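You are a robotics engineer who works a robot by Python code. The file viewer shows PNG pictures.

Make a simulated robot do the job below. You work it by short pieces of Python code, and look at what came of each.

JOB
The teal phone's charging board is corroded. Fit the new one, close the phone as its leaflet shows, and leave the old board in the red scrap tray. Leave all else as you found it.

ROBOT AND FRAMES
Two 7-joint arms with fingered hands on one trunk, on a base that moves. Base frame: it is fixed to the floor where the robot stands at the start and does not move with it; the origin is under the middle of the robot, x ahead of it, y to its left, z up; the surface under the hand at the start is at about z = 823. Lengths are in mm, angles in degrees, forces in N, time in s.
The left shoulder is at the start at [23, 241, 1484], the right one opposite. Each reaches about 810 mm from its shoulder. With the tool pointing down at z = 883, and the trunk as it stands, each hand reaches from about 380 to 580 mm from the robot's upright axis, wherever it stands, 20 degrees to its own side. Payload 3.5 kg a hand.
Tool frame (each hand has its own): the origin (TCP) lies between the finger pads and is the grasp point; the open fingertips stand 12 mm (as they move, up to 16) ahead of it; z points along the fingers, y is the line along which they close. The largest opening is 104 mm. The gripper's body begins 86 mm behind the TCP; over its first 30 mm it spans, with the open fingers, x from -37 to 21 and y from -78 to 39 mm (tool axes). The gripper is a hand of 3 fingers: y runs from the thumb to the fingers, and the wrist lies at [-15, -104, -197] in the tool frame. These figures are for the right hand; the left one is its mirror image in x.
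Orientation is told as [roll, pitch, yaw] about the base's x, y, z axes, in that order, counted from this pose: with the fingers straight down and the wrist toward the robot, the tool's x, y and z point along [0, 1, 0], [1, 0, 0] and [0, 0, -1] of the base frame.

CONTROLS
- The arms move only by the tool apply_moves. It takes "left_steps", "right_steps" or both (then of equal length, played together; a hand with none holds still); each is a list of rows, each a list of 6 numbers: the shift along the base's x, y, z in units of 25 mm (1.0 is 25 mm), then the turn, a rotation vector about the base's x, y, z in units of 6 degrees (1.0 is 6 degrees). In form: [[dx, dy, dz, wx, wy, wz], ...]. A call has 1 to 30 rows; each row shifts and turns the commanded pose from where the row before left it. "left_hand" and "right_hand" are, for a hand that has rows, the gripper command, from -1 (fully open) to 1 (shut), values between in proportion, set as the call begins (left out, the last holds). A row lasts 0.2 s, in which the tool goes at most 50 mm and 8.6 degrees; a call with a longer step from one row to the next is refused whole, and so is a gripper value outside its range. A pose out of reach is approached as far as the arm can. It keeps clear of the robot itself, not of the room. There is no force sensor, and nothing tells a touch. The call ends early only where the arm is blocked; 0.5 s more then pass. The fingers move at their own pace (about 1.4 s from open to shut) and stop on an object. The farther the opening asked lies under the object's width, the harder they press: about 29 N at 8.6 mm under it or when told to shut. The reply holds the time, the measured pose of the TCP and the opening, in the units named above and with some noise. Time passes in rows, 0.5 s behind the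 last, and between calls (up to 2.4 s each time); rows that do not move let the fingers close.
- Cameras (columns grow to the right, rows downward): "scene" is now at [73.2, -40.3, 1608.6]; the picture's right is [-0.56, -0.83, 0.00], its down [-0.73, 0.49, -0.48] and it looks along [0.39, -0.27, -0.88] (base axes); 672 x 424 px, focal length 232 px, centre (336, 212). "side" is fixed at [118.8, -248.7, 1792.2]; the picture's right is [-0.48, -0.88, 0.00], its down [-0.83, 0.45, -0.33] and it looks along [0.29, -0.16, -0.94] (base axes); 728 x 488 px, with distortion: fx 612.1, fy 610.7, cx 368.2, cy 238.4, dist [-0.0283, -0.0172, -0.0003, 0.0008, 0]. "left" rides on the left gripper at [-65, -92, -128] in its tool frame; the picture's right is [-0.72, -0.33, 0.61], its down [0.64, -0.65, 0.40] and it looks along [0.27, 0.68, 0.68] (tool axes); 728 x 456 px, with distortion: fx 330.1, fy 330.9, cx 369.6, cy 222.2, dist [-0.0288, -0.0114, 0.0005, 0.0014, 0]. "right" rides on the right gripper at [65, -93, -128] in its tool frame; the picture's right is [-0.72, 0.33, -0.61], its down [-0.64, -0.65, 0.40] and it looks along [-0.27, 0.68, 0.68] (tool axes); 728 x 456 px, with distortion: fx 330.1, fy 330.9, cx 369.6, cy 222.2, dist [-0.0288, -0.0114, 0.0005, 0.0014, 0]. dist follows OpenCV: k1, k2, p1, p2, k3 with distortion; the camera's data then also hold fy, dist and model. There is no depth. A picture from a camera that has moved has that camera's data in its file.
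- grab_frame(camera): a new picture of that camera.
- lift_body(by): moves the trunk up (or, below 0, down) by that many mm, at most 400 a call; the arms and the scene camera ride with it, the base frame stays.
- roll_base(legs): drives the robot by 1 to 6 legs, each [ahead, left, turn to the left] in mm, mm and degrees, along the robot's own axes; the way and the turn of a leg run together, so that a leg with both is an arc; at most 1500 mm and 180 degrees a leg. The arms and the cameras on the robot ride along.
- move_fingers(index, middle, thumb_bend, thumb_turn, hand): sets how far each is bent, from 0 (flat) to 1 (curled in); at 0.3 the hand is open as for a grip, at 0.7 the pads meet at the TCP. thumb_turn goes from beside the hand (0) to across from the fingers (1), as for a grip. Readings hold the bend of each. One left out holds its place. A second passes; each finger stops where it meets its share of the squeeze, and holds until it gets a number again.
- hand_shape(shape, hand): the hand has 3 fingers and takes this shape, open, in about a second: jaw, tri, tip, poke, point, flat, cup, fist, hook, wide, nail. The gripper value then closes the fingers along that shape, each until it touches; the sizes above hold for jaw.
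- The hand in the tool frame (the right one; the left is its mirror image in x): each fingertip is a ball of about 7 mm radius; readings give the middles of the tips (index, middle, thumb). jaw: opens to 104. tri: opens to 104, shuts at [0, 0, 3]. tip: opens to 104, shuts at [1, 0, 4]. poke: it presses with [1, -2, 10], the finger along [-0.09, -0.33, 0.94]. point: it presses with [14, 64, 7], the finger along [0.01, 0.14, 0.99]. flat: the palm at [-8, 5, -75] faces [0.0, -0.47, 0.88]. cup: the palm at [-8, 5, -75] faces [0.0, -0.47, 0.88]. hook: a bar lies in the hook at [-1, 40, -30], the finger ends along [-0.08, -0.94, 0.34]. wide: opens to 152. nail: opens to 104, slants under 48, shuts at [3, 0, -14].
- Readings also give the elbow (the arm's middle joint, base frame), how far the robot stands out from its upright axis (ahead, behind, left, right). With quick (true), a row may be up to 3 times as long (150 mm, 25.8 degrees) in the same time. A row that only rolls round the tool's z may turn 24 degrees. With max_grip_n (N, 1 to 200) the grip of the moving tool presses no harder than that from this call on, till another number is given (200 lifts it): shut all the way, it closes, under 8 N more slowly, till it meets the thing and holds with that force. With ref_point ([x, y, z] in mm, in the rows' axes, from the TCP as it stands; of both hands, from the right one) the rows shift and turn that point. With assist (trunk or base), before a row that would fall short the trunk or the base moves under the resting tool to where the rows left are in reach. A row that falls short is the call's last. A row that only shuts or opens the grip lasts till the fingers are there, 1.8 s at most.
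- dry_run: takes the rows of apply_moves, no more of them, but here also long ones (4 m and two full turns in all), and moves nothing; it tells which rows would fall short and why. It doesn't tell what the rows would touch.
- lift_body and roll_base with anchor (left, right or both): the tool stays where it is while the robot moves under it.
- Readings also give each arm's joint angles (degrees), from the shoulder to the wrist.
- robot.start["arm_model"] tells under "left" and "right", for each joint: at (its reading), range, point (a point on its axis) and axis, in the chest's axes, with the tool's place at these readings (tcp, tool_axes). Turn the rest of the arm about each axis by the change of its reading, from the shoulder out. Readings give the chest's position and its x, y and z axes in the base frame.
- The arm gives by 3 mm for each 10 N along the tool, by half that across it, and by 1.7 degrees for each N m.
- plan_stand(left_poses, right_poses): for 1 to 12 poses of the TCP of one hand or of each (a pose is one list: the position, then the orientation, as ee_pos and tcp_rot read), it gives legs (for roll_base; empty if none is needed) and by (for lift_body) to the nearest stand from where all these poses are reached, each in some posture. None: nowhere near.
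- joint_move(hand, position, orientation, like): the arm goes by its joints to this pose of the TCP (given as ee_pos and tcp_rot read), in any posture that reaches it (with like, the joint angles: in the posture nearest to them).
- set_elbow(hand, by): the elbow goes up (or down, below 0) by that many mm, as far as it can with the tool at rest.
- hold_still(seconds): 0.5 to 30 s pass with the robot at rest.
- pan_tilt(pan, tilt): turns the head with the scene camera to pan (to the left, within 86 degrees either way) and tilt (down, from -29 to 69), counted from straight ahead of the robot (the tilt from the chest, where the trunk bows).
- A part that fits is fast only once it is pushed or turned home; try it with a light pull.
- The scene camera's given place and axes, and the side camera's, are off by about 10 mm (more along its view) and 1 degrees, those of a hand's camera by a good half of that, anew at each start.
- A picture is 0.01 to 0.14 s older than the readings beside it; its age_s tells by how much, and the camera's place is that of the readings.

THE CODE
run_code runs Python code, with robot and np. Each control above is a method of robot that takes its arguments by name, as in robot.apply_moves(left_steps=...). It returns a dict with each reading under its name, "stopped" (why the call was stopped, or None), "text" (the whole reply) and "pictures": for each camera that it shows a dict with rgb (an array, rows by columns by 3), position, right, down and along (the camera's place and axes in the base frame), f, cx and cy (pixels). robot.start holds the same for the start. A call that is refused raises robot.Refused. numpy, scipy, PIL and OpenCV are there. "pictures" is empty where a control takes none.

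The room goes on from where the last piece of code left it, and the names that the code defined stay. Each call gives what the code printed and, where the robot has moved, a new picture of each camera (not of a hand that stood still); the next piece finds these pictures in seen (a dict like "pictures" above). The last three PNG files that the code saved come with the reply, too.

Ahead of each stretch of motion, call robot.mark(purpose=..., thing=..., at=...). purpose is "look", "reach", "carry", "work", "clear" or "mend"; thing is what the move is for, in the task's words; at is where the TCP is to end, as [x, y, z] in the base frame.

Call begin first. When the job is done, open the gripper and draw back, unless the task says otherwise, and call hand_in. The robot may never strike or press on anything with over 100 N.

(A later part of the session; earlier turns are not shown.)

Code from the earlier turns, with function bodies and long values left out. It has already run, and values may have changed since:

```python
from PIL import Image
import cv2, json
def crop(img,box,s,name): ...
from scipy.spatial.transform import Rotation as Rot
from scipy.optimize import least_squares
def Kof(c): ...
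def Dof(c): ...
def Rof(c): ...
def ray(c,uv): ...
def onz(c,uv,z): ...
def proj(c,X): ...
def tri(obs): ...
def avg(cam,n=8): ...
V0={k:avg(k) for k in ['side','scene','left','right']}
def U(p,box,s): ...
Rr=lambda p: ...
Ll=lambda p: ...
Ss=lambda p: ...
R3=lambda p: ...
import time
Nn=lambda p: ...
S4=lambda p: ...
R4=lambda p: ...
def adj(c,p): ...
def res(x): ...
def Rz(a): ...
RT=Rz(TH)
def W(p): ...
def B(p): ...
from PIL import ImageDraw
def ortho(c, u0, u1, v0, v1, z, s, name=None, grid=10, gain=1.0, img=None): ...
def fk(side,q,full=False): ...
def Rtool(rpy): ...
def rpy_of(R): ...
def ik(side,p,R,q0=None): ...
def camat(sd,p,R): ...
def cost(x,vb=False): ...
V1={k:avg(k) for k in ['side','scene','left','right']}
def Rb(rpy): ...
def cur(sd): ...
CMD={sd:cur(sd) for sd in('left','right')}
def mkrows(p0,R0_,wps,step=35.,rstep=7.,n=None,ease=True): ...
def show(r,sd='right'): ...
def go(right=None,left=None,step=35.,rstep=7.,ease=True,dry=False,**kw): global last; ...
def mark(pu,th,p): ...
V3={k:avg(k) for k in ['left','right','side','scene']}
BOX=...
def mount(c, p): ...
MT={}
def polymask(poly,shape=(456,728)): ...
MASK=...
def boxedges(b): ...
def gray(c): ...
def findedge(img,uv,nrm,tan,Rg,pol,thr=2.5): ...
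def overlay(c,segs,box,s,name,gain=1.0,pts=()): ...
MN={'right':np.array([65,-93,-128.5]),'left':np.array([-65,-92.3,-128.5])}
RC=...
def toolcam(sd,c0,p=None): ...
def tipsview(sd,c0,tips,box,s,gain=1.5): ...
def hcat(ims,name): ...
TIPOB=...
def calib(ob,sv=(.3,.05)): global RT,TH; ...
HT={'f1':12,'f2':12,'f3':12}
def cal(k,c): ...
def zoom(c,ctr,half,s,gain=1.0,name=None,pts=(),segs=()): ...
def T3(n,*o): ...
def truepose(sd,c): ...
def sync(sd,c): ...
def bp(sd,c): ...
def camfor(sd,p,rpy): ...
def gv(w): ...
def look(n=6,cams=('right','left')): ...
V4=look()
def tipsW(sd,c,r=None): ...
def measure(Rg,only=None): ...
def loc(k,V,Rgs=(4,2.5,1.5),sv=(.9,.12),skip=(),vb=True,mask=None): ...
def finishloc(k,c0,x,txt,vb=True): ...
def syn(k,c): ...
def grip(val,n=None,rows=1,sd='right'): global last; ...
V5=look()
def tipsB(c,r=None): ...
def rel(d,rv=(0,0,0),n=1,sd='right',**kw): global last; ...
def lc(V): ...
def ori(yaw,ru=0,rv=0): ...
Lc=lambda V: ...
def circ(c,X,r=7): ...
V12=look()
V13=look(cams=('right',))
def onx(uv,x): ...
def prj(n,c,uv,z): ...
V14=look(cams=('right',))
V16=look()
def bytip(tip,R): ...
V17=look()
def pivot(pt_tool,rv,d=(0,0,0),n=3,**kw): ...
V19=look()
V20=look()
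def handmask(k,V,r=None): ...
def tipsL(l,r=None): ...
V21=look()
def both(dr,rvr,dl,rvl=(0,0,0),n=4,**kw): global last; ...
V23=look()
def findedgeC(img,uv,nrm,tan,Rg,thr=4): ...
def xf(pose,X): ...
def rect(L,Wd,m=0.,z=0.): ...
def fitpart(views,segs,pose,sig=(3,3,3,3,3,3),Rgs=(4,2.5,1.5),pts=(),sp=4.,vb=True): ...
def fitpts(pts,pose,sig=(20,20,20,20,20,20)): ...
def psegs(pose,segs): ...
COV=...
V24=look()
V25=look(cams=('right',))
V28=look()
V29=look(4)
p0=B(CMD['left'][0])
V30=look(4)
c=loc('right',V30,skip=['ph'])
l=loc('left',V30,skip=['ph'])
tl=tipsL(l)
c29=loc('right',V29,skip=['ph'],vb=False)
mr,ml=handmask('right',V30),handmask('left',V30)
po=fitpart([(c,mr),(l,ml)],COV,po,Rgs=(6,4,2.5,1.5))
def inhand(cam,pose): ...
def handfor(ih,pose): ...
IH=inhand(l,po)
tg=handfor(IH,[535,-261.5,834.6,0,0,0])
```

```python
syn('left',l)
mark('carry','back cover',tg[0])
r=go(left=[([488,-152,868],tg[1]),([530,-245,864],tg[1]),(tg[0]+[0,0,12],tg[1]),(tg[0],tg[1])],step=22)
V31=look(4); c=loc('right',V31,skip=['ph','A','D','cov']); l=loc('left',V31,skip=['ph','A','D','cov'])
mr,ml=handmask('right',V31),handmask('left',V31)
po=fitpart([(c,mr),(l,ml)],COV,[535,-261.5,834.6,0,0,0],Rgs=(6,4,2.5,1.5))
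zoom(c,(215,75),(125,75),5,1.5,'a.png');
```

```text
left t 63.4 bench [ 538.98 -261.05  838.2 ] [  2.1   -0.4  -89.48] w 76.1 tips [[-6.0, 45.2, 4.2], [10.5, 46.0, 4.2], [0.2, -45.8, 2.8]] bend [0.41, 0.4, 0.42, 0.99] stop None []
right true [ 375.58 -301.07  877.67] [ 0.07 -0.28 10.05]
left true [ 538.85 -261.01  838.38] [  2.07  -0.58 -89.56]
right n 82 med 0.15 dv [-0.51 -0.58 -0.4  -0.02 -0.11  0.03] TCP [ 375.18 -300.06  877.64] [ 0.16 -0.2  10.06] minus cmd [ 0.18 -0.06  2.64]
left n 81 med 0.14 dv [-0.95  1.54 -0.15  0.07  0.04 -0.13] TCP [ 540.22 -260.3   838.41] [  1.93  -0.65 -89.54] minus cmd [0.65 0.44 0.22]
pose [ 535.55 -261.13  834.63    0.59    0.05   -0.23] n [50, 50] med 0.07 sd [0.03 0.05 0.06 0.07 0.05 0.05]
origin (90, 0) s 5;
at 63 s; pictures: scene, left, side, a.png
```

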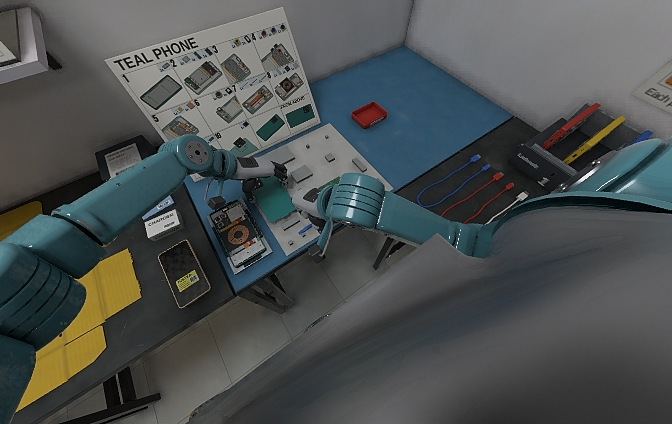

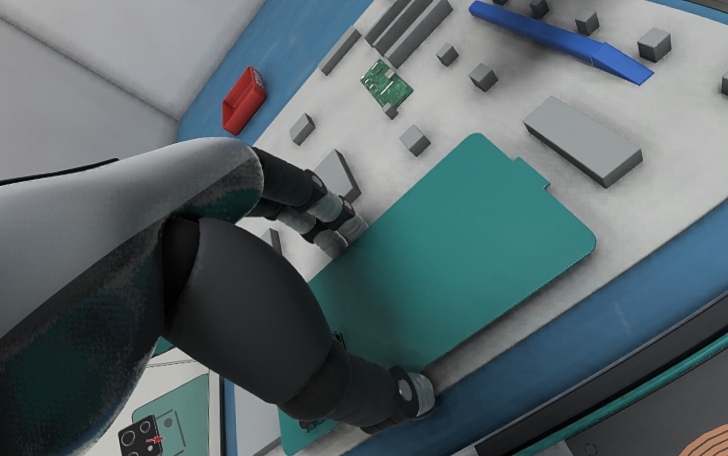

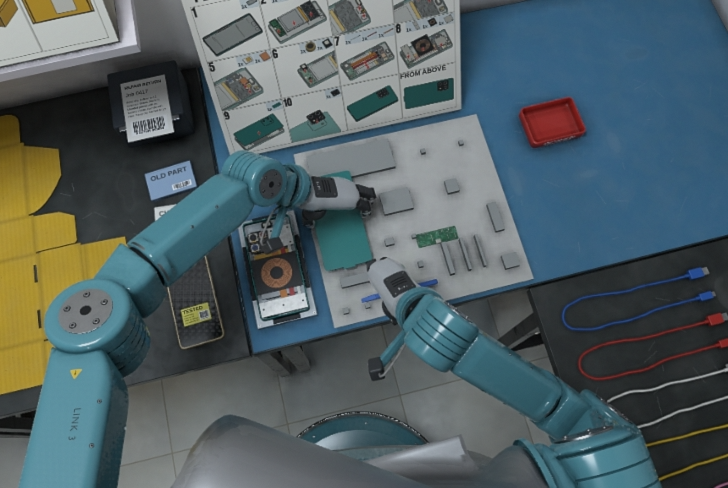

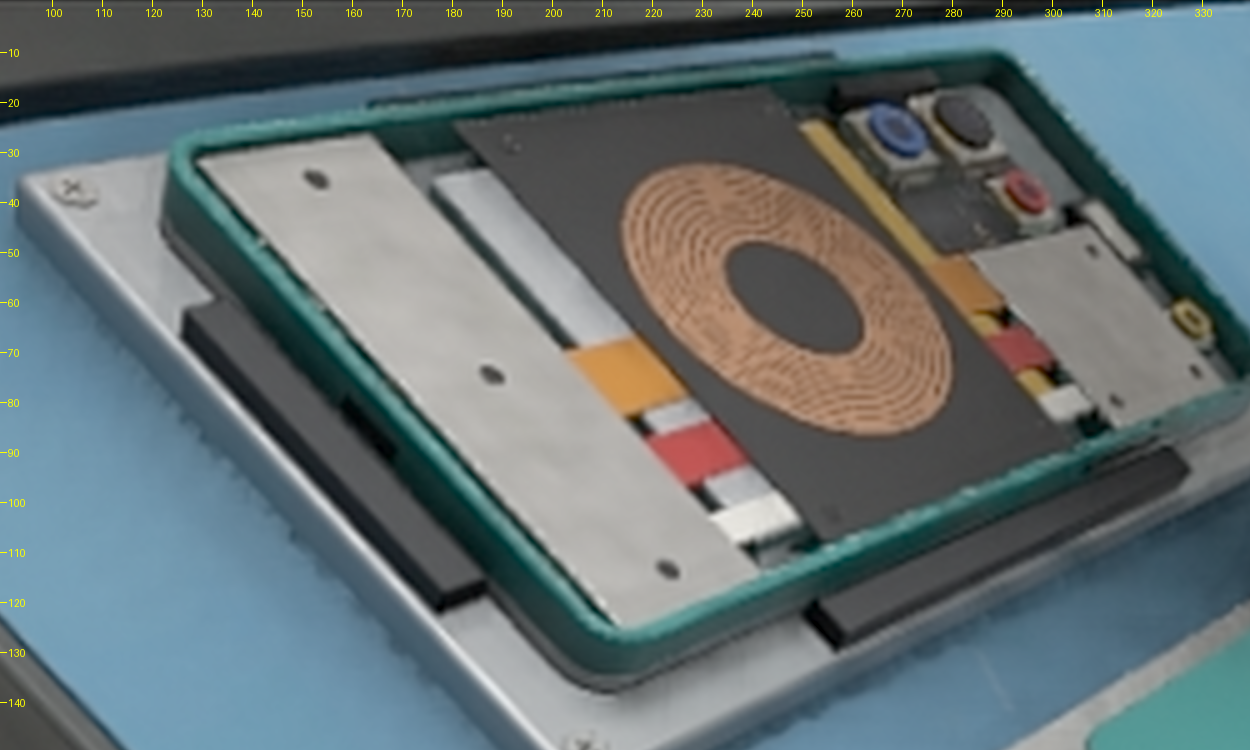

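```python
COVREST=dict(tcp=l['tcp'].copy(),Rt=l['Rt'].copy())
mark('clear','back cover',[520,-140,880])
r=rel([0,0,-1.0],n=1,sd='left')
r=grip(gv(92),sd='left')
r=go(left=[(tg[0]+[0,0,24],ori(-90)),([520,-140,875],ori(-90))],step=28)
del BOX['ph']; HID={k:BOX.pop(k) for k in['A','D']}; SKIP={(vi,'cov',ei) for vi in range(9,11) for ei in(0,3)}
V32=look(12); c=loc('right',V32); l=loc('left',V32)
zoom(l,(530,190),(170,130),4,1.3,'a.png');
```

```text
left t 64.0 bench [ 539.13 -258.12  837.8 ] [  2.1   -0.5  -89.48] w 76.1 tips [[-6.0, 45.2, 4.2], [10.5, 46.0, 4.2], [0.2, -45.8, 2.8]] bend [0.41, 0.4, 0.42, 0.99] stop None []
left t 65.2 bench [ 539.13 -258.12  838.1 ] [  2.1   -0.4  -89.48] w 91.5 tips [[-5.9, 53.8, 4.1], [10.9, 52.9, 3.8], [0.0, -56.1, 3.2]] bend [0.35, 0.35, 0.36, 0.98] stop None []
left t 67.0 bench [ 517.96 -138.97  875.9 ] [  0.1   -0.1  -89.88] w 91.5 tips [[-5.9, 53.8, 4.1], [10.9, 52.9, 3.8], [0.0, -56.1, 3.2]] bend [0.35, 0.35, 0.36, 0.98] stop None []
right true [ 375.47 -301.31  877.43] [ 0.07 -0.25 10.04]
left true [ 517.8  -139.35  876.63] [  0.02  -0.13 -89.98]
right n 94 med 0.15 dv [-0.57 -0.54 -0.43  0.01 -0.09  0.05] TCP [ 375.07 -300.26  877.41] [ 0.17 -0.21 10.05] minus cmd [ 0.07 -0.26  2.41]
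left n 96 med 0.08 dv [-1.07  0.82  0.21  0.01 -0.01  0.03] TCP [ 519.17 -139.35  876.85] [  0.04  -0.14 -90.  ] minus cmd [-0.83  0.65  1.85]
origin (360, 60) s 4;
at 67 s; pictures: scene, left, side, a.png
```

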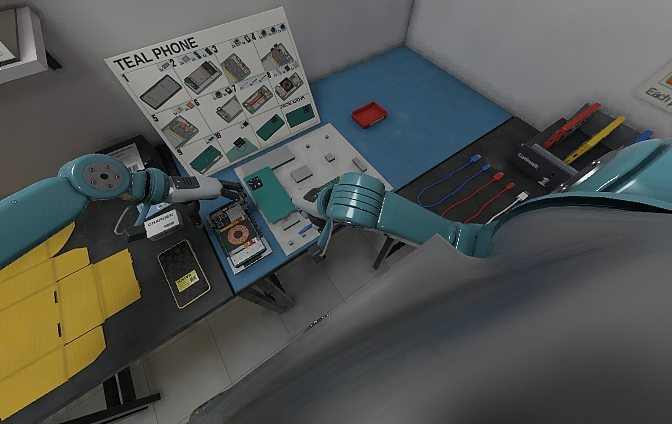

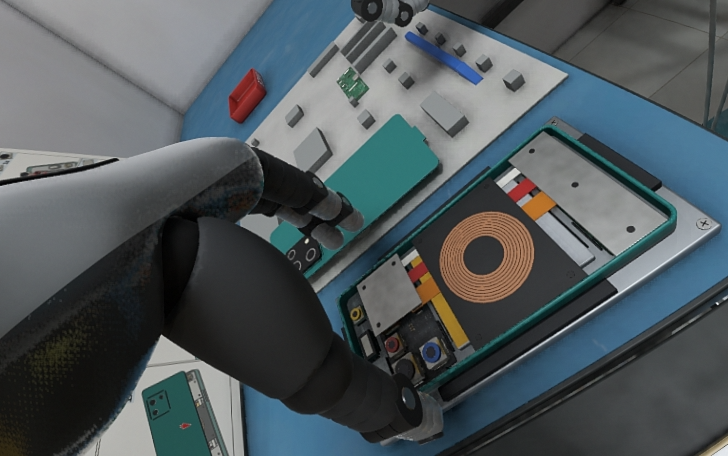

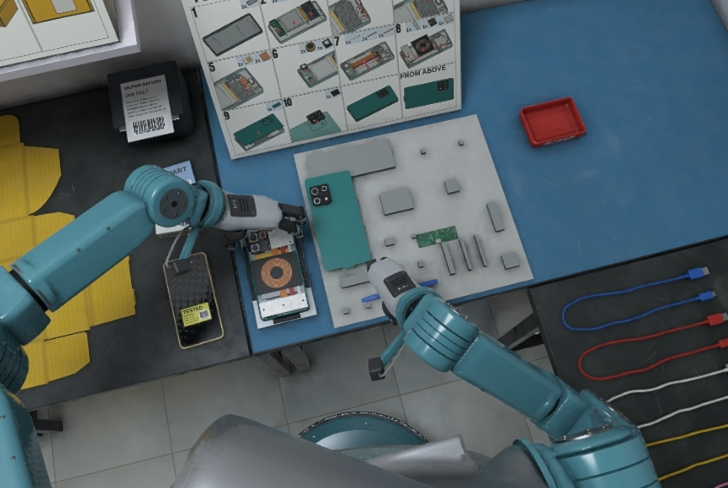

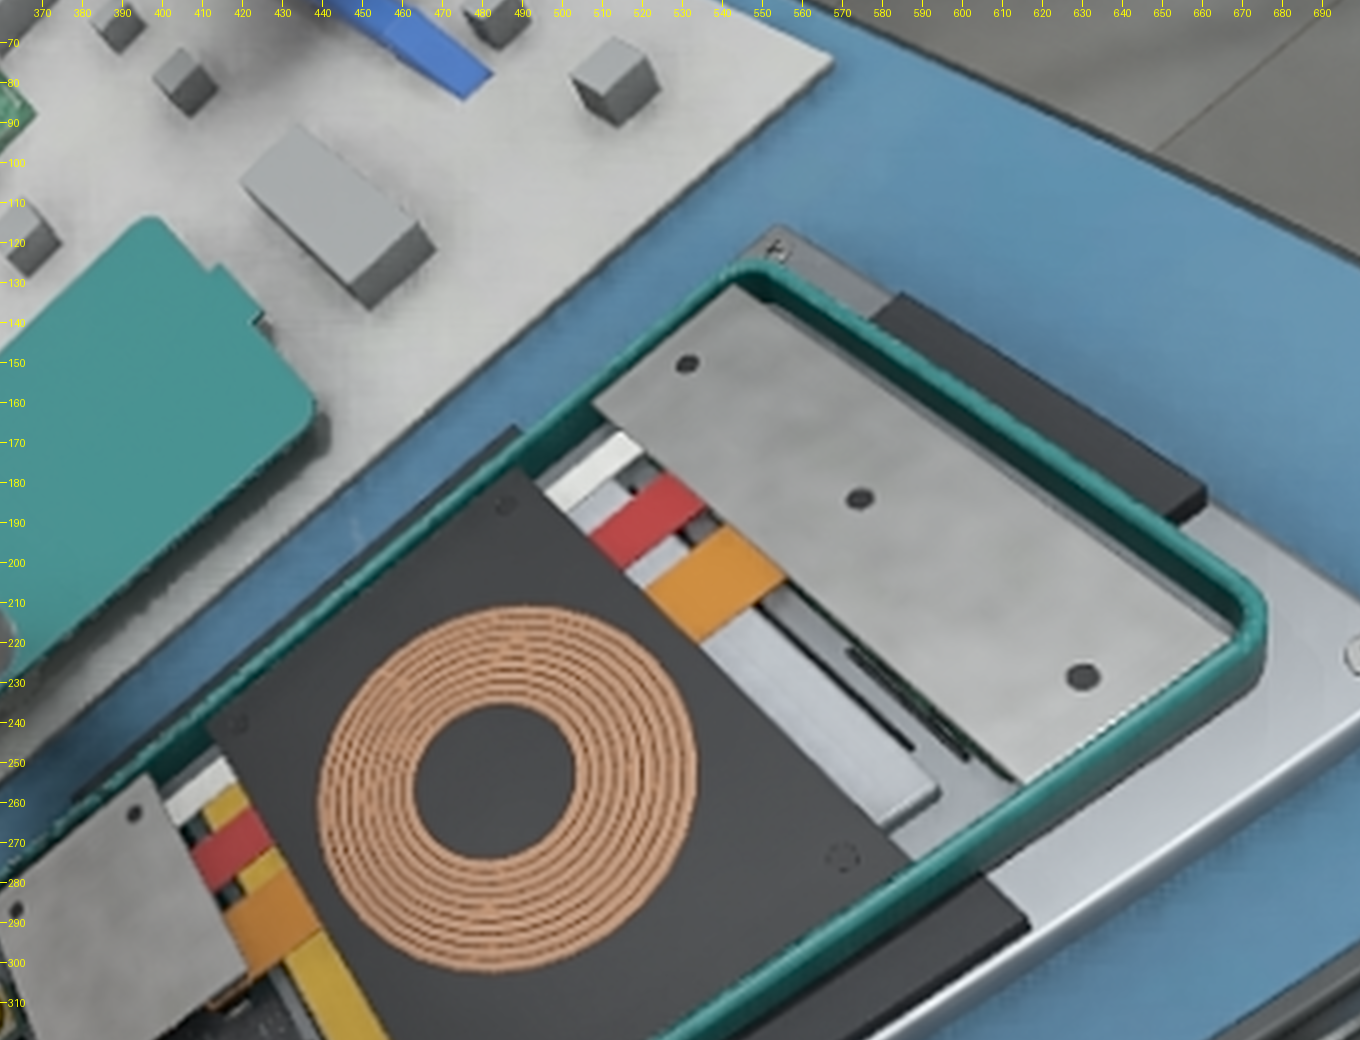

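```python
cO,lO=c,l
hcat([ortho(l,385,575,-195,-92,839.5,6,None,10,1.5),ortho(c,385,575,-195,-92,839.5,6,None,10,1.5)],'a.png')
zoom(c,(590,75),(115,75),6,1.2,'b.png');
```

```text
origin (475, 0) s 6;
at 67 s; pictures: a.png, b.png
```

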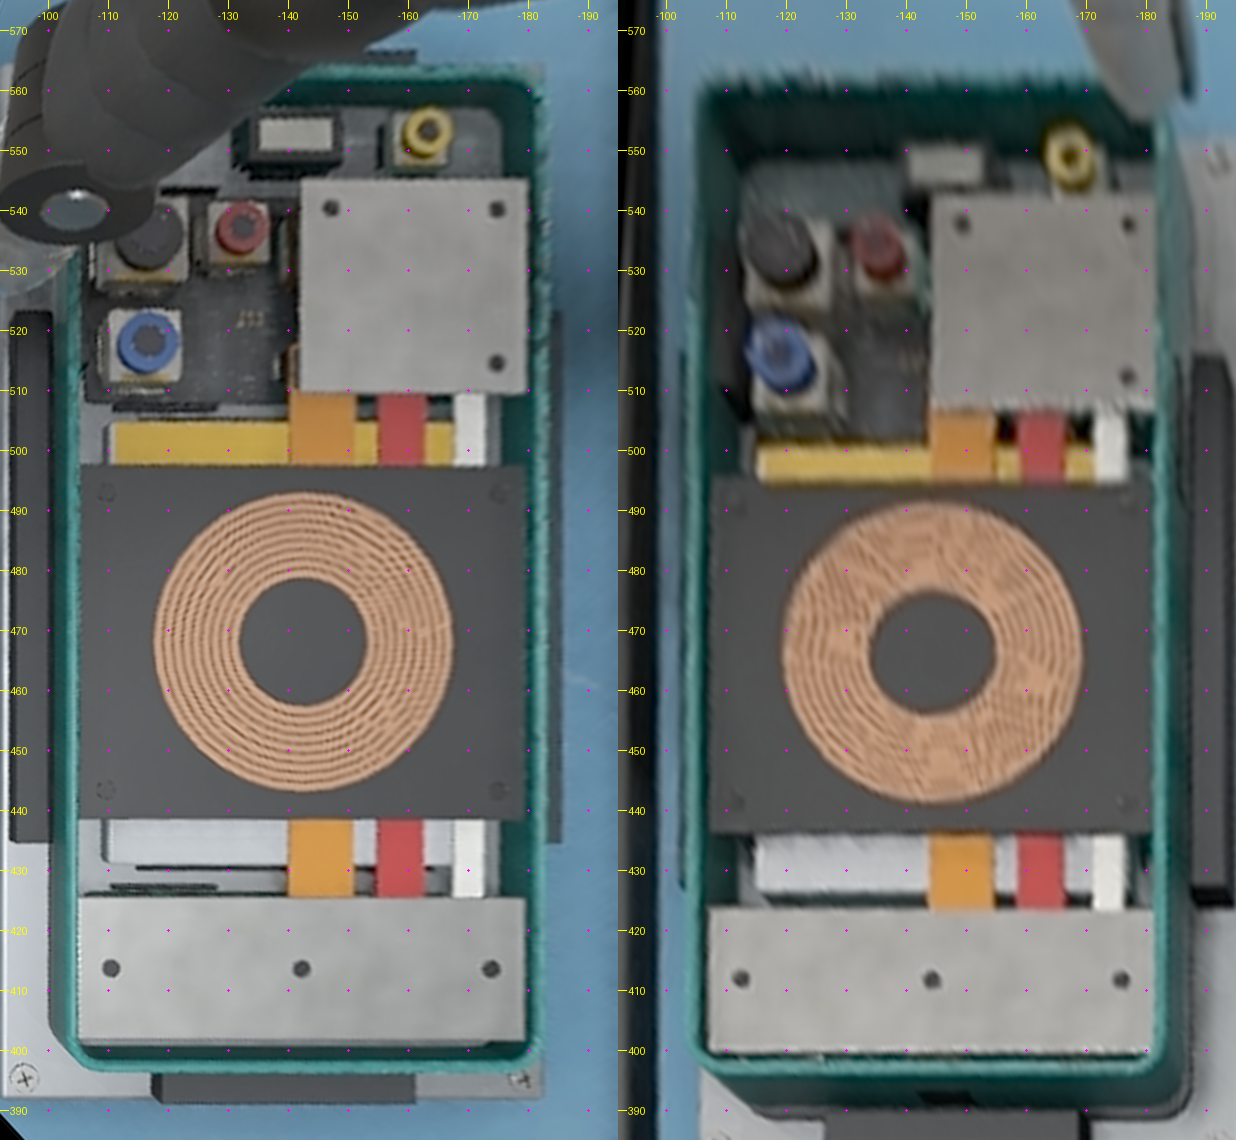

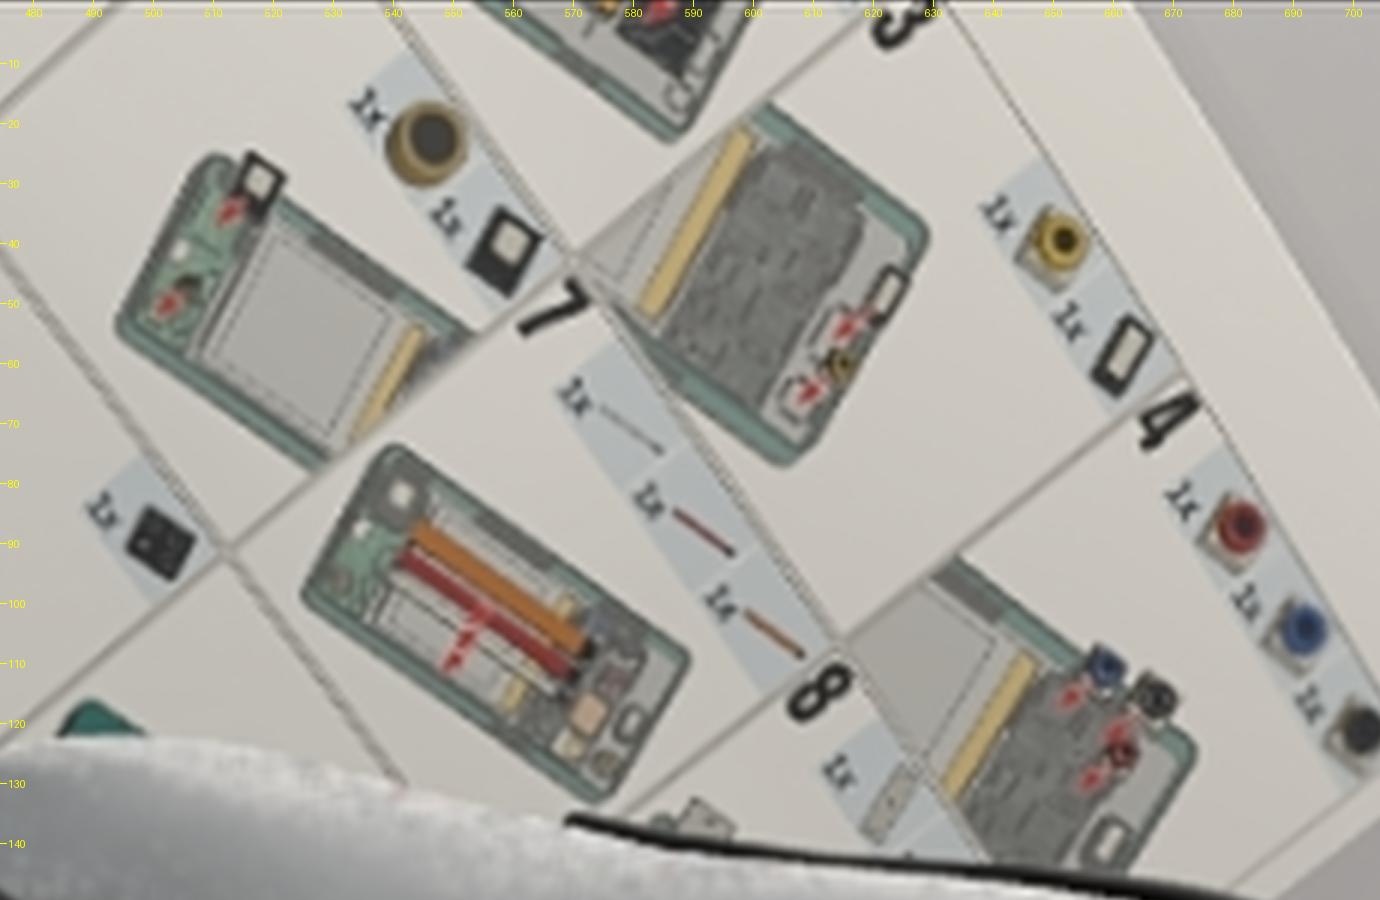

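```python
l23=loc('left',V23,vb=False,mask=MASK['left']); l22=loc('left',V20,vb=False,mask=MASK['left'])
hcat([zoom(V24['left'],(410,65),(75,60),5,1.8),zoom(V32['left'],(385,22),(45,22),7,2.0)],'a.png')
hcat([zoom(V20['left'],(368,172),(45,45),7,2.2),zoom(V14['right'],(385,235),(30,30),10,2.2)],'b.png')
```

```text
origin (335, 5) s 5; origin (340, 0) s 7; origin (323, 127) s 7; origin (355, 205) s 10;
at 67 s; pictures: a.png, b.png
```

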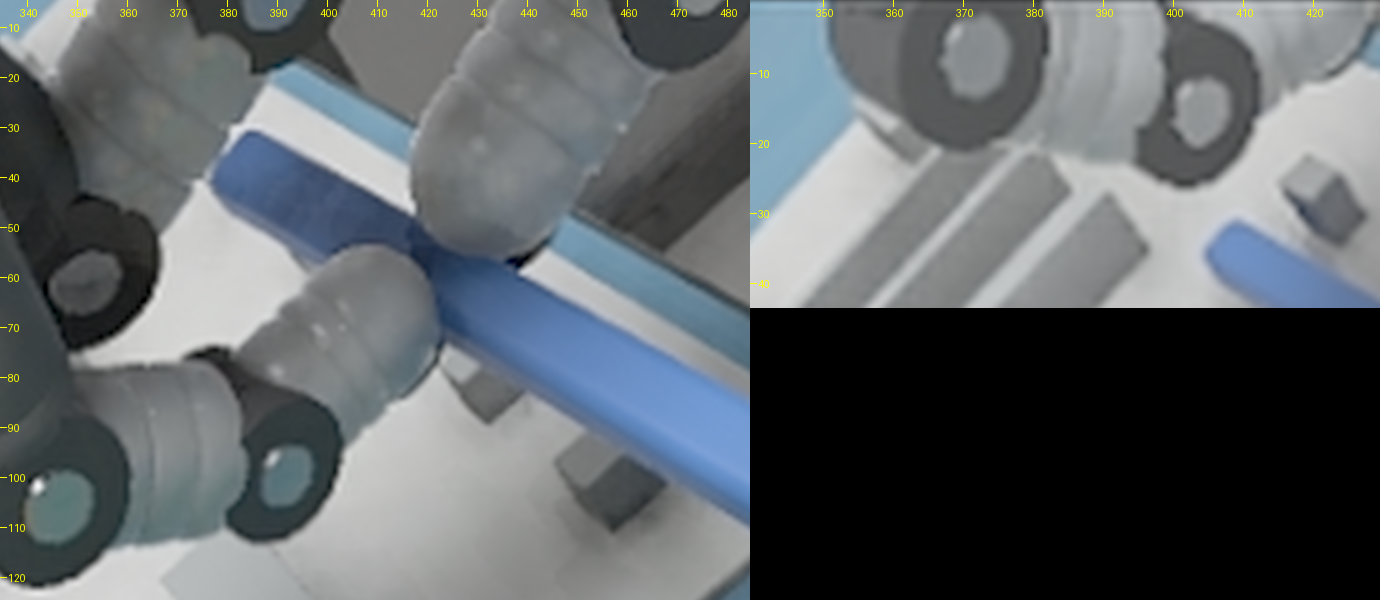

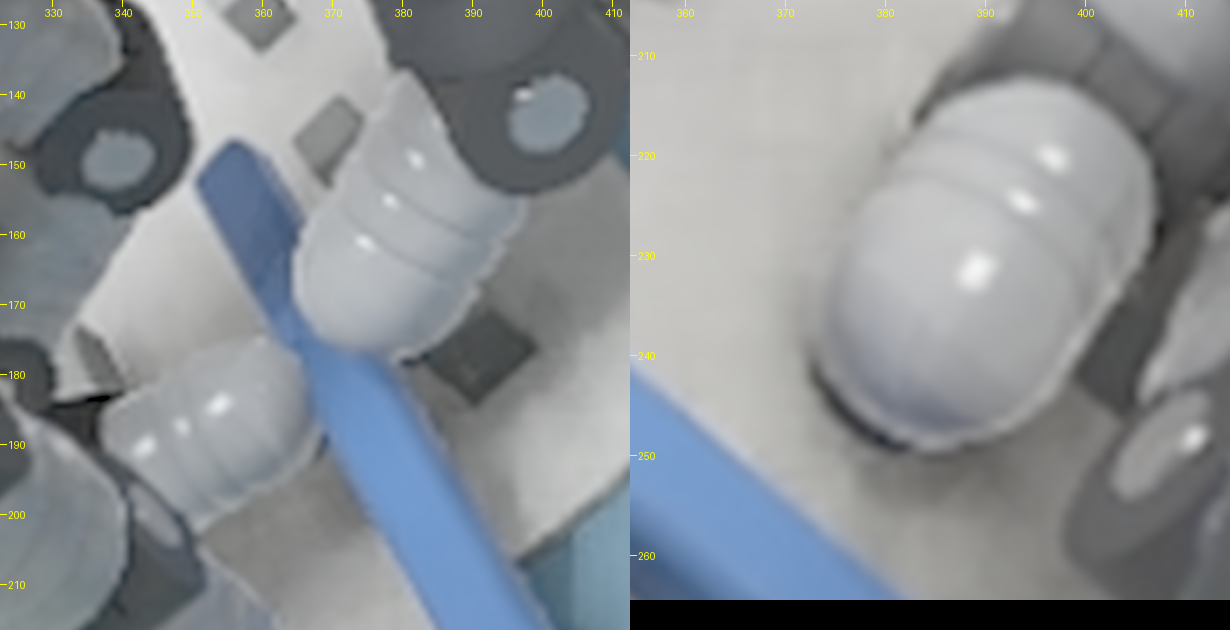

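```python
from scipy.sparse import lil_matrix
SC={k:list(v) for k,v in {**BOX,**HID}.items() if k not in('f2','f3')}
SC.update({'ph':[395.9,563.5,-183.5,-103.2,841.3],'plate':[387.7,571.8,-191.4,-95.3,828.5],'bL':[433.7,526,-102.6,-96.6,832.5],'bR':[433.7,526,-190,-184,832.5],'bN':[389.3,395.3,-165.2,-121.3,832.5],'bF':[564.2,570.2,-165.2,-121.3,832.5],
'n1':[377.7,386.5,-242.5,-233.5,832],'n2':[378,385.5,-276.5,-268.8,832]})
HT.update({'plate':6,'bL':4,'bR':4,'bN':4,'bF':4,'mat':1})
def occluded(cb,X,boxes):
    d=cb-X
    for (u0,u1,v0,v1,z),zb in boxes:
        with np.errstate(all='ignore'):
            t0=(np.array([u0,v0,zb])-X)/d; t1=(np.array([u1,v1,z])-X)/d
        if np.nanmax(np.minimum(t0,t1))<np.nanmin(np.maximum(t0,t1)) and np.nanmin(np.maximum(t0,t1))>0.002: return True
    return False
def scmeasure(c,m,Rg,skip=(),occ=()):
    ob=[]; img=gray(c); H,Wd=img.shape; cb=B(c['position']); ph=SC['ph']
    occ=list(occ)
    for n,b in SC.items():
        if n in skip: continue
        oc=occ+([([ph[0]-1,ph[1]+1,ph[2]-1,ph[3]+1,ph[4]+1],828)] if n!='ph' else [])
        if n=='plate': oc+=[(np.array(SC[k])+[-1,1,-1,1,1],828) for k in('bL','bR','bN','bF')]
        for ei,(a,e,o) in enumerate(boxedges(b)):
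            a,e,o=map(lambda t:np.array(t,float),(a,e,o)); L=np.linalg.norm(e-a)
            ts=np.linspace(.2,.8,int(np.clip(L/7,2,8)))
            if n=='mat': ts=np.linspace(.03,.97,25)
            if n=='plate': ts=np.linspace(.04,.96,int(L/7))
            if n=='ph': ts=[.13,.2,.27,.73,.8,.87] if ei==0 else np.linspace(.13,.87,int(L/10))
            for t in ts:
                X=a+(e-a)*t
                if (W(X)-c['position'])@c['along']<50: continue
                q=proj(c,W([X,X+(e-a)/L,X+o,X-[0,0,HT.get(n,8)]])); uv=q[0]
                if not(6<uv[0]<Wd-6 and 6<uv[1]<H-6) or m[int(uv[1]),int(uv[0])] or np.linalg.norm(q[1]-q[0])*L<6: continue
                tan=(q[1]-q[0])/np.linalg.norm(q[1]-q[0]); nr=np.array([-tan[1],tan[0]]); nr*=np.sign(nr@(q[2]-q[0])); sw_=nr@(q[3]-q[0]); dz=0
                if n=='mat': pol=-1; w=.7
                elif n[0]=='b' :
                    if sw_>2.5: pol=-1; w=.7
                    elif sw_<-.7: pol=1; w=1
                    else: continue
                elif n=='plate':
                    if sw_<-.7: pol=0; w=.7
                    else: continue
                elif sw_>2.5: pol=-1; w=1
                elif sw_<-.7: pol=1 if n!='ph' else 0; w=.6
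                else: continue
                if occluded(cb,X+o*.3+[0,0,.1],oc): continue
                f=findedgeC(c['fl'],uv,nr,tan,Rg) if pol==0 else findedge(img,uv,nr,tan,Rg,pol)
                if f: ob.append((n,ei,t,uv+nr*f[0],nr,w))
    return ob
CEN={'right':polymask([(330,250),(370,190),(470,140),(520,290),(440,370),(330,350)]),'left':polymask([(400,250),(360,190),(260,140),(210,290),(290,370),(440,440),(440,390)])}
OCC_COV=[([449,622,-304,-219,838],830)]
BV=[('right',V,sk,oc) for V,sk,oc in[(V0,(),()),(V1,(),()),(V3,(),()),(V4,(),()),(V5,(),()),(V12,(),()),(V13,(),()),(V14,(),()),(V16,(),()),(V17,(),()),(V19,('ph',),()),(V23,('ph','bN'),()),(V25,('ph',),()),(V28,('ph',),()),(V32,('ph',),OCC_COV)]]
BV+=[('left',V,sk,oc) for V,sk,oc in[(V0,(),()),(V1,(),()),(V3,(),()),(V4,(),()),(V16,(),()),(V20,(),()),(V21,(),()),(V23,('ph',),()),(V28,('ph',),()),(V31,('ph',),OCC_COV),(V32,('ph',),OCC_COV)]]
BDV=np.zeros((len(BV),6)); FS={'left':0.,'right':0.}
def mountf(k,c0,p,fs=None):
    c=mount(c0,p); fs=FS[k] if fs is None else fs; c['f']=330.1*(1+fs/100); c['fy']=330.9*(1+fs/100); return c
def bundle(Rg):
    global BDV
    bn=list(SC); b0=np.array([SC[n] for n in bn],float); O=[]
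    for j,(k,V,sk,oc) in enumerate(BV):
        ob=scmeasure(mountf(k,V[k],MT[k]+BDV[j]),MASK[k]|CEN[k],Rg,sk,oc)
        O.append([np.array([bn.index(o[0]) for o in ob])]+[np.array([o[i] for o in ob]) for i in range(1,6)])
    nb=b0.size; i0=14+nb
    def f(x):
        out=[]
        for j,(k,V,sk,oc) in enumerate(BV):
            bi,ei,t,uv,nr,w=O[j]; b=x[14:i0].reshape(-1,5)[bi]; o=0 if k=='left' else 7
            u=np.where(ei==0,b[:,0],np.where(ei==1,b[:,1],b[:,0]+t*(b[:,1]-b[:,0]))); v=np.where(ei==2,b[:,2],np.where(ei==3,b[:,3],b[:,2]+t*(b[:,3]-b[:,2])))
            r=((proj(mountf(k,V[k],x[o:o+6]+x[i0+6*j:i0+6*j+6],x[o+6]),W(np.c_[u,v,b[:,4]]))-uv)*nr).sum(1)*w/.3
            out.append(np.sign(r)*np.sqrt(np.log1p(r*r/2)*2))
        tp=[]
        for sd,tt,q,sg in TIPOB:
            o=0 if sd=='left' else 7; c_=dict(V0[sd]); c_['position']=MN[sd]; c_['right'],c_['down'],c_['along']=RC[sd].T; tp.append((proj(mountf(sd,c_,x[o:o+6],x[o+6]),tt)-q)/sg)
        bz=x[14:i0].reshape(-1,5); zs=bz[[bn.index(n) for n in('bL','bR','bN','bF')],4]; zr=bz[[bn.index(n) for n in('cov','A','Bq','C','D','E','s1','s3','s4','G','H','n1','n2')],4]
        return np.r_[np.concatenate(out),np.ravel(tp),(zs-zs.mean())/.05,(zr-zr.mean())/.1,x[:14]/([8,8,8,.6,.6,.6,.3]*2),(x[14:i0]-b0.ravel())/4,(x[i0:].reshape(-1,6)/[.8,.8,.8,.07,.07,.07]).ravel()]
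    s=least_squares(f,np.r_[MT['left'],FS['left'],MT['right'],FS['right'],b0.ravel(),BDV.ravel()],max_nfev=8)
    MT['left'],FS['left'],MT['right'],FS['right']=s.x[:6],s.x[6],s.x[7:13],s.x[13]; BDV=s.x[i0:].reshape(-1,6)
    for n,b in zip(bn,s.x[14:i0].reshape(-1,5)): SC[n]=list(b)
    n=sum(len(o[0]) for o in O); print(n,np.median(np.abs(s.fun[:n]))*.3,s.fun[n:n+12]); return s
t=time.time(); MT_old={k:v.copy() for k,v in MT.items()}
for Rg in(4,2.5,1.5): s=bundle(Rg)
print(time.time()-t); print(MT['left'],MT['right'],FS); print(np.sqrt(np.diag(np.linalg.inv(s.jac.T@s.jac)))[:14]); print(BDV.std(0))
for n in SC: print(n,np.array(SC[n]))
```

```text
3732 0.08011540598310533 [ 2.55  0.29 -0.15  1.15  1.03 -2.21 -0.1   2.06  0.64 -1.04 -1.29 -2.89]
3697 0.07312011890835514 [ 2.52  0.59 -0.2   1.42  1.09 -2.22 -0.12  2.24  0.65 -0.89 -1.36 -2.98]
3578 0.06825196259008624 [ 2.5   0.66 -0.23  1.47  1.11 -2.25 -0.13  2.3   0.67 -0.85 -1.4  -3.02]
87.31614327430725
[ 2.25 -2.79  9.68  0.11 -0.04 -0.08] [ 0.44  7.71 -7.36  0.24  0.44  0.57] {'left': np.float64(0.10093447152745702), 'right': np.float64(0.21725472725602918)}
[0.24 0.25 0.42 0.03 0.03 0.02 0.08 0.25 0.24 0.4  0.03 0.03 0.02 0.07]
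[0.61 0.63 0.6  0.04 0.03 0.05]
cov [ 607.    674.93 -381.   -233.76  832.19]
Bq [ 525.13  564.79 -391.1  -339.78  832.18]
C [ 537.08  560.71 -476.12 -454.95  832.11]
E [ 418.92  434.79 -286.43 -240.15  832.31]
s1 [ 471.05  482.81 -342.61 -328.26  832.19]
s3 [ 422.29  431.38 -338.95 -327.79  832.23]
s4 [ 421.96  431.63 -379.44 -371.59  832.18]
f1 [ 397.43  452.9  -425.62 -417.56  835.7 ]
G [ 451.33  502.38 -529.66 -513.63  832.1 ]
H [ 384.84  408.6  -533.76 -508.89  832.13]
mat [ 358.84  677.03 -551.47 -213.42  822.99]
A [ 522.92  574.97 -282.55 -240.06  832.27]
D [ 465.02  488.8  -286.53 -240.14  832.29]
ph [ 394.95  562.34 -183.11 -103.08  841.79]
plate [ 386.85  570.93 -191.52  -95.05  828.18]
bL [ 432.64  524.95 -102.94  -95.84  833.67]
bR [ 432.44  524.82 -190.47 -184.05  833.71]
bN [ 387.38  396.01 -165.11 -121.16  833.71]
bF [ 564.2   570.26 -165.2  -121.3   833.7 ]
n1 [ 376.19  385.32 -241.69 -232.65  832.32]
n2 [ 376.86  384.61 -277.15 -269.33  832.25]
at 67 s; pictures: none, as the robot has not moved
```

```python
SC['cov'][1]=663.3; SC['bF']=[562.9,569.3,-165.1,-121.2,833.7]
SKP={'ph','bF'}; OCC=list(OCC_COV)
def toolcam(sd,c0,p=None):
    c=dict(c0); c['position']=MN[sd]; c['right'],c['down'],c['along']=RC[sd].T
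    return mountf(sd,c,MT[sd] if p is None else p)
def cal(k,c): return mountf(k,c,MT[k]) if k in FS else mount(c,MT[k])
def loc(k,V,Rgs=(3.5,2,1.5),skip=(),vb=True,mask=None):
    c0=V[k]; m=handmask(k,V) if mask is None else mask; x=np.zeros(6)
    for Rg in Rgs:
        ob=scmeasure(mountf(k,c0,MT[k]+x),m,Rg,set(skip)|SKP,OCC)
        X=W(np.reshape([np.array(boxedges(SC[o[0]])[o[1]][0])*(1-o[2])+np.array(boxedges(SC[o[0]])[o[1]][1])*o[2] for o in ob],(-1,3)))
        uv=np.reshape([o[3] for o in ob],(-1,2)); nr=np.reshape([o[4] for o in ob],(-1,2)); w=np.array([o[5] for o in ob])
        def f(x):
            r=((proj(mountf(k,c0,MT[k]+x),X)-uv)*nr).sum(1)*w/.35
            return np.r_[np.sign(r)*np.sqrt(np.log1p(r*r/2)*2),x[:3]/.65,x[3:]/.05]
        s=least_squares(f,x); x=s.x
    c=mountf(k,c0,MT[k]+x); tc=toolcam(k,c0); R=Rof(c)@Rof(tc).T; p=c['position']-R@tc['position']
    c['tcp']=B(p); c['Rt']=RT.T@R; c['dv']=x; c['mask']=m
    if vb: print(k,'n',len(ob),'med %.2f'%(np.median(np.abs(s.fun[:-6]))*.35),'sd',np.sqrt(np.diag(np.linalg.inv(s.jac.T@s.jac)))[:3],'TCP',c['tcp'],rpy_of(c['Rt']),'-cmd',c['tcp']-B(CMD[k][0]))
    return c
c=loc('right',V32); l=loc('left',V32); cO,lO=c,l
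def fitline(views,axis,val,rng,z,Rgs=(2.5,1.5),zs=1.5):
    # an edge along u (axis 'v' fixed) or along v (axis 'u' fixed)
    seg=[((0,rng[0],0),(0,rng[1],0))] if axis=='u' else [((rng[0],0,0),(rng[1],0,0))]
    p=[val,0,z,0,0,0] if axis=='u' else [0,val,z,0,0,0]
    sg=[2,1e-3,zs,1e-3,1e-3,1e-3] if axis=='u' else [1e-3,2,zs,1e-3,1e-3,1e-3]
    q=fitpart(views,seg,p,sg,Rgs,sp=2,vb=False); return q[0 if axis=='u' else 1],q[2]
vw=[(c,c['mask']),(l,l['mask'])]
def dot(cc,X,rad=3.5,dark=True):
    q=proj(cc,W(X)); g=gray(cc)
    for it in range(3):
        yy,xx=np.mgrid[int(q[1])-8:int(q[1])+9,int(q[0])-8:int(q[0])+9]; d=np.hypot(xx-q[0],yy-q[1]); p=g[yy,xx]; bg=np.median(p[(d>rad)&(d<rad+1.5)]); w=np.clip((bg-p) if dark else (p-bg),0,None)*(d<=rad+.5); w=np.where(w>w.max()*.25,w,0)
        q=np.array([(w*xx).sum(),(w*yy).sum()])/w.sum()
    return q
DOTS={}
for n,X in [('b1',(412.3,-111.5,838)),('b2',(412.3,-143.2,838)),('b3',(412.3,-175,838)),('s1',(540,-148.3,838)),('s2',(540,-176,838)),('s3',(514,-176,838))]:
    DOTS[n]=T3(n,(c,dot(c,X,3)),(l,dot(l,X,4.5)))
th=np.linspace(0,2*np.pi,25); ring=lambda r:[((r*np.cos(a),r*np.sin(a),0),(r*np.cos(b),r*np.sin(b),0)) for a,b in zip(th,th[1:])]
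pc=fitpart(vw,ring(25.1)+ring(10.6),[467.3,-143.5,838,0,0,0],(2,2,2,.3,.3,.01),sp=20)
for n,ax,val,rg,z in [('orangeL','v',-142,(428,436),836.3),('orangeR','v',-153,(428,436),836.3),('redL','v',-156.8,(428,436),836.3),('redR','v',-164.6,(428,436),836.3),('whiteL','v',-169.8,(428,436),836.3),('whiteR','v',-175,(428,436),836.3),('batnear','u',429.5,(-138,-116),835.3),('batfar','u',505,(-138,-116),835.3),('brk far','u',424.5,(-138,-112),838),('brk near','u',400.5,(-170,-112),838),('coil near','u',437.7,(-138,-116),838),('coil far','u',497,(-138,-116),838),('sh near','u',508.8,(-175,-146),838),('sh far','u',545,(-160,-146),838),('sh left','v',-143.3,(520,542),838)]:
    print(n,np.round(fitline(vw,ax,val,rg,z),2))
```

```text
right n 109 med 0.07 sd [0.19 0.17 0.12] TCP [ 375.49 -300.76  876.5 ] [ 0.13 -0.25 10.02] -cmd [ 0.49 -0.76  1.5 ]
left n 137 med 0.06 sd [0.15 0.13 0.14] TCP [ 518.32 -139.53  876.5 ] [  0.03  -0.12 -89.96] -cmd [-1.68  0.47  1.5 ]
b1 [ 412.22 -110.78  838.02] [[-0.2, -0.1], [-0.3, -0.0]]
b2 [ 412.07 -142.93  837.96] [[-0.1, -0.0], [-0.2, 0.0]]
b3 [ 412.02 -174.85  838.03] [[-0.0, -0.0], [-0.0, -0.0]]
s1 [ 540.33 -147.77  839.29] [[-0.9, 0.1], [-1.3, -0.3]]
s2 [ 540.09 -175.58  839.86] [[-1.2, 0.2], [-1.6, -0.4]]
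s3 [ 514.11 -175.74  837.95] [[0.1, -0.0], [0.1, 0.0]]
pose [ 467.22 -143.04  838.25    0.03   -0.17    0.  ] n [96, 96] med 0.13 sd [0.03 0.03 0.04 0.12 0.13 0.01]
orangeL [-141.31  836.35]
orangeR [-152.61  836.33]
redL [-156.34  836.49]
redR [-164.5   836.53]
whiteL [-169.56  836.87]
whiteR [-174.61  836.6 ]
batnear [429.29 835.71]
batfar [504.84 836.15]
brk far [424.11 838.07]
brk near [400.22 837.66]
coil near [437.16 837.26]
coil far [497.26 837.74]
sh near [509.4  837.59]
sh far [545.23 837.87]
sh left [-142.74  837.84]
at 67 s; pictures: none, as the robot has not moved
```

```python
syn('right',c); syn('left',l)
mark('reach','bottom bracket',[412,-134,858])
r=robot.hand_shape(shape='tip',hand='right'); last=r; show(r)
r=robot.hand_shape(shape='poke',hand='left'); last=r; show(r,'left')
LREADY=([488,-92,868],[0,-30,-90])
r=go(right=[([398,-210,880],ori(4)),([412,-134,858],ori(0))],left=[([505,-110,880],[0,-15,-90]),LREADY],step=28,right_hand=gv(10))
MASK_JAW_L=MASK['left'].copy()
MASK['left']=polymask([(385,215),(290,145),(240,125),(0,170),(0,456),(330,456),(400,330),(400,270)])
V33=look(8); c=loc('right',V33); l=loc('left',V33); tp=tipsB(c); print(tp)
hcat([zoom(c,(370,255),(55,55),6,1.7,segs=[s for x in tp[[0,2]] for s in circ(c,x)]),zoom(l,tp[[0,2]].mean(0),(55,55),6,1.7,segs=[s for x in tp[[0,2]] for s in circ(l,x)])],'a.png')
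```

```text
right t 67.9 bench [ 375.84 -300.48  875.8 ] [ 0.2  -0.2  10.02] w 91.4 tips [[0.0, 55.3, 3.0], [-9.8, -4.1, -48.3], [0.9, -57.8, 2.5]] bend [0.33, 0.93, 0.35, 0.98] stop None []
left t 69.5 bench [ 517.88 -138.68  875.7 ] [  0.     0.   -89.88] w 0.2 tips [[-1.9, 6.1, 5.1], [9.2, -2.9, -41.2], [-10.4, 2.3, -39.6]] bend [0.68, 0.9, 1.0, 0.94] stop None []
right t 71.7 bench [ 412.29 -131.34  856.4 ] [-0.2   0.1   0.12] w 9.9 tips [[0.7, 11.7, 4.7], [-9.2, -3.3, -46.9], [0.5, -13.4, 2.9]] bend [0.66, 0.93, 0.67, 1.0] stop None []
left t 71.7 bench [490.66 -92.09 867.2 ] [ -0.2  -29.7  -89.68] w 0.2 tips [[-2.9, 0.0, 3.0], [9.3, -3.9, -46.8], [-5.6, -2.9, -41.5]] bend [0.71, 0.93, 1.0, 1.0] stop None []
right true [ 410.25 -130.8   857.6 ] [-0.32  0.23  0.1 ]
left true [490.72 -93.06 867.11] [ -0.23 -29.71 -89.71]
right n 64 med 0.06 sd [0.14 0.25 0.35] TCP [ 410.73 -130.81  857.61] [-0.31  0.23  0.08] -cmd [-1.27  3.19 -0.39]
left n 30 med 0.12 sd [0.34 0.15 0.44] TCP [489.86 -93.25 867.64] [ -0.25 -29.72 -89.71] -cmd [ 1.86 -1.25 -0.36]
[[ 422.41 -130.11  852.86]
 [ 407.63 -139.76  904.57]
 [ 397.32 -130.34  854.76]]
origin (315, 200) s 6; origin (443, 132) s 6;
at 72 s; pictures: scene, right, left, side, a.png
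```

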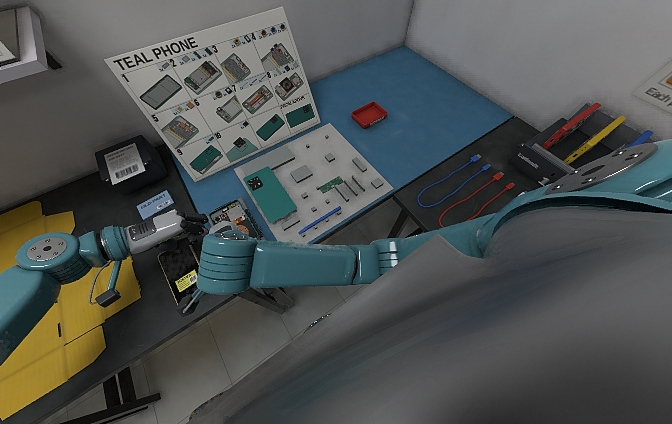

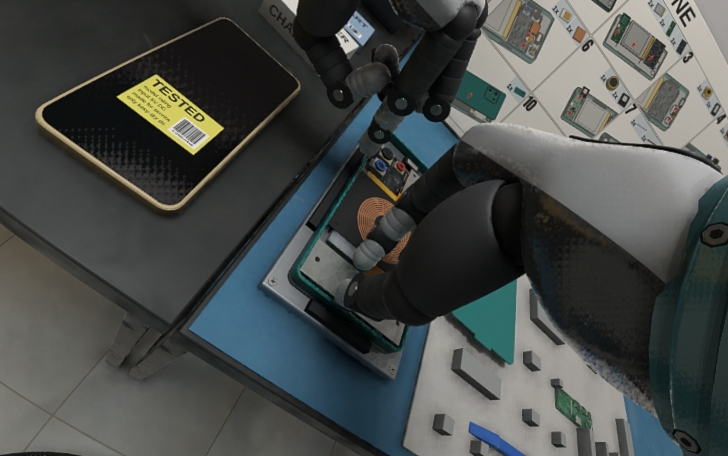

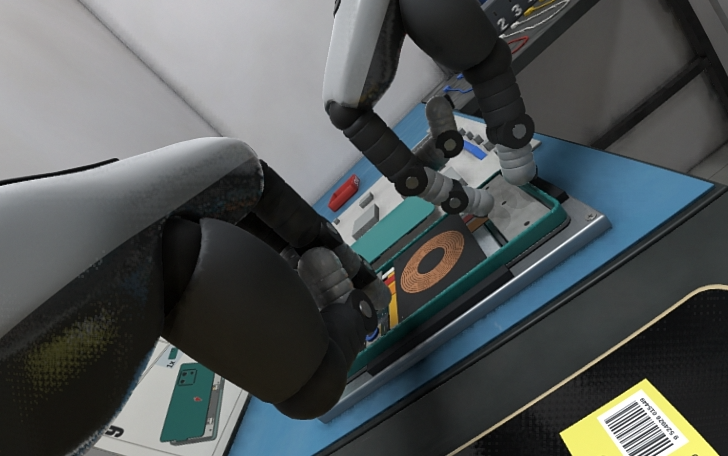

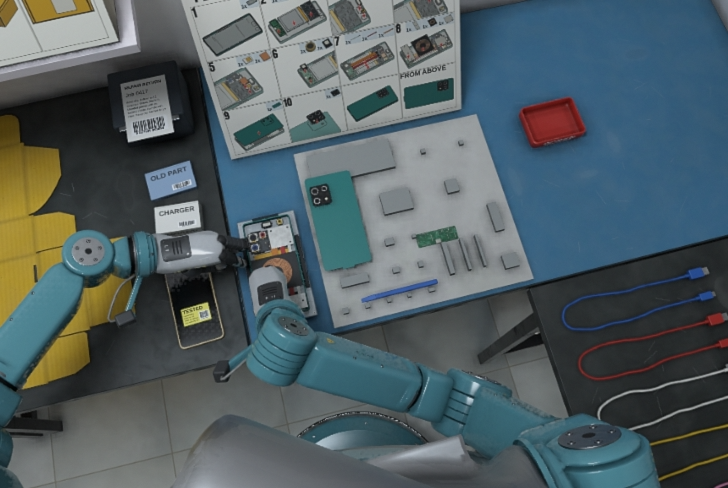

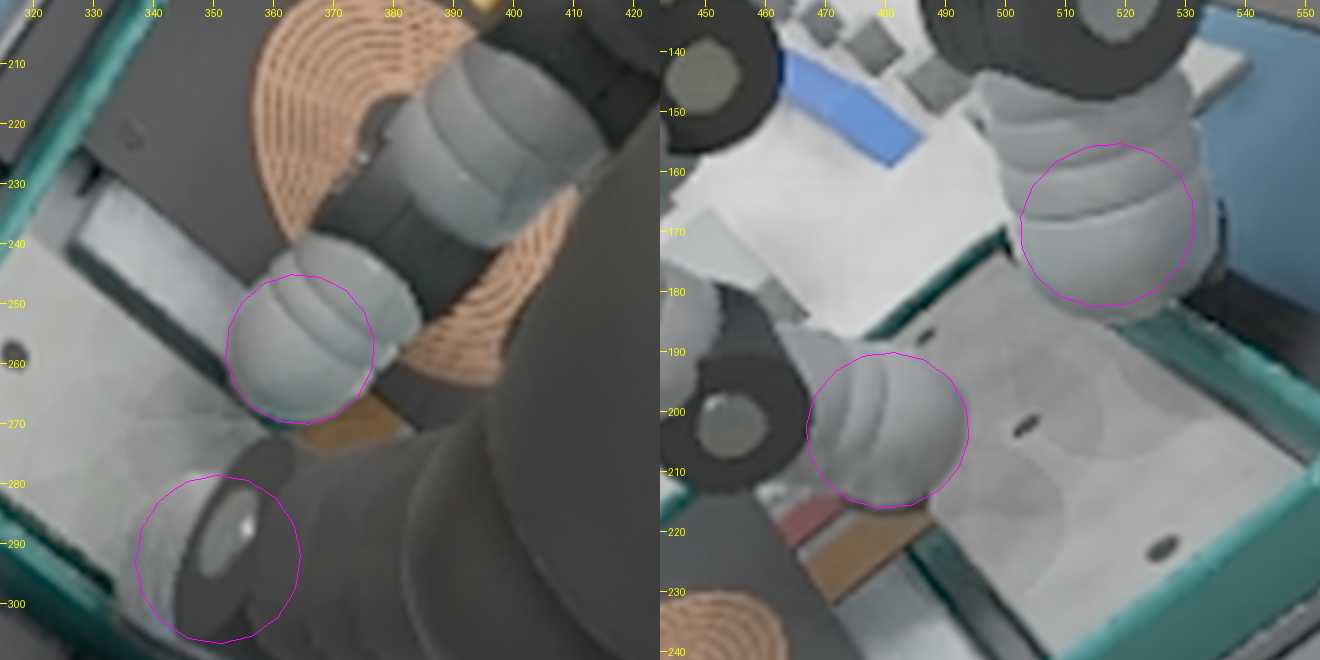

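```python
def profile(c,fix,val,a0,a1,z0,z1,s,gain=1.8,grid=5,name=None,circles=()):
    na=int((a1-a0)*s); nz=int((z1-z0)*s); A,Z=np.meshgrid(a0+(np.arange(na)+.5)/s,z1-(np.arange(nz)+.5)/s)
    X=np.stack([A,np.full_like(A,val),Z] if fix=='v' else [np.full_like(A,val),A,Z],-1).reshape(-1,3)
    uv=proj(c,W(X)).reshape(nz,na,2).astype(np.float32); o=cv2.remap(c['fl'].astype(np.float32),uv[...,0],uv[...,1],cv2.INTER_LANCZOS4)
    im=Image.fromarray(np.clip(255*(np.clip(o,0,255)/255)**(1/gain),0,255).astype(np.uint8)); d=ImageDraw.Draw(im)
    for a in np.arange(np.ceil(a0/grid)*grid,a1,grid):
        d.text(((a-a0)*s-8,2),'%g'%a,fill=(255,255,0))
        for z in np.arange(np.ceil(z0/grid)*grid,z1,grid): x,y=(a-a0)*s,(z1-z)*s; d.line([(x-2,y),(x+2,y)],fill=(255,0,255)); d.line([(x,y-2),(x,y+2)],fill=(255,0,255))
    for z in np.arange(np.ceil(z0/grid)*grid,z1,grid): d.text((2,(z1-z)*s-5),'%g'%z,fill=(255,255,0))
    for a,z,r_ in circles: d.ellipse([((a-r_-a0)*s,(z1-z-r_)*s),((a+r_-a0)*s,(z1-z+r_)*s)],outline=(0,255,0))
    if name: im.save(name)
    return im
profile(l,'v',-130.2,375,455,835,885,14,name='a.png',circles=[(tp[0,0],tp[0,2],7),(tp[2,0],tp[2,2],8.2)]);
```

```text
at 72 s; pictures: a.png
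```

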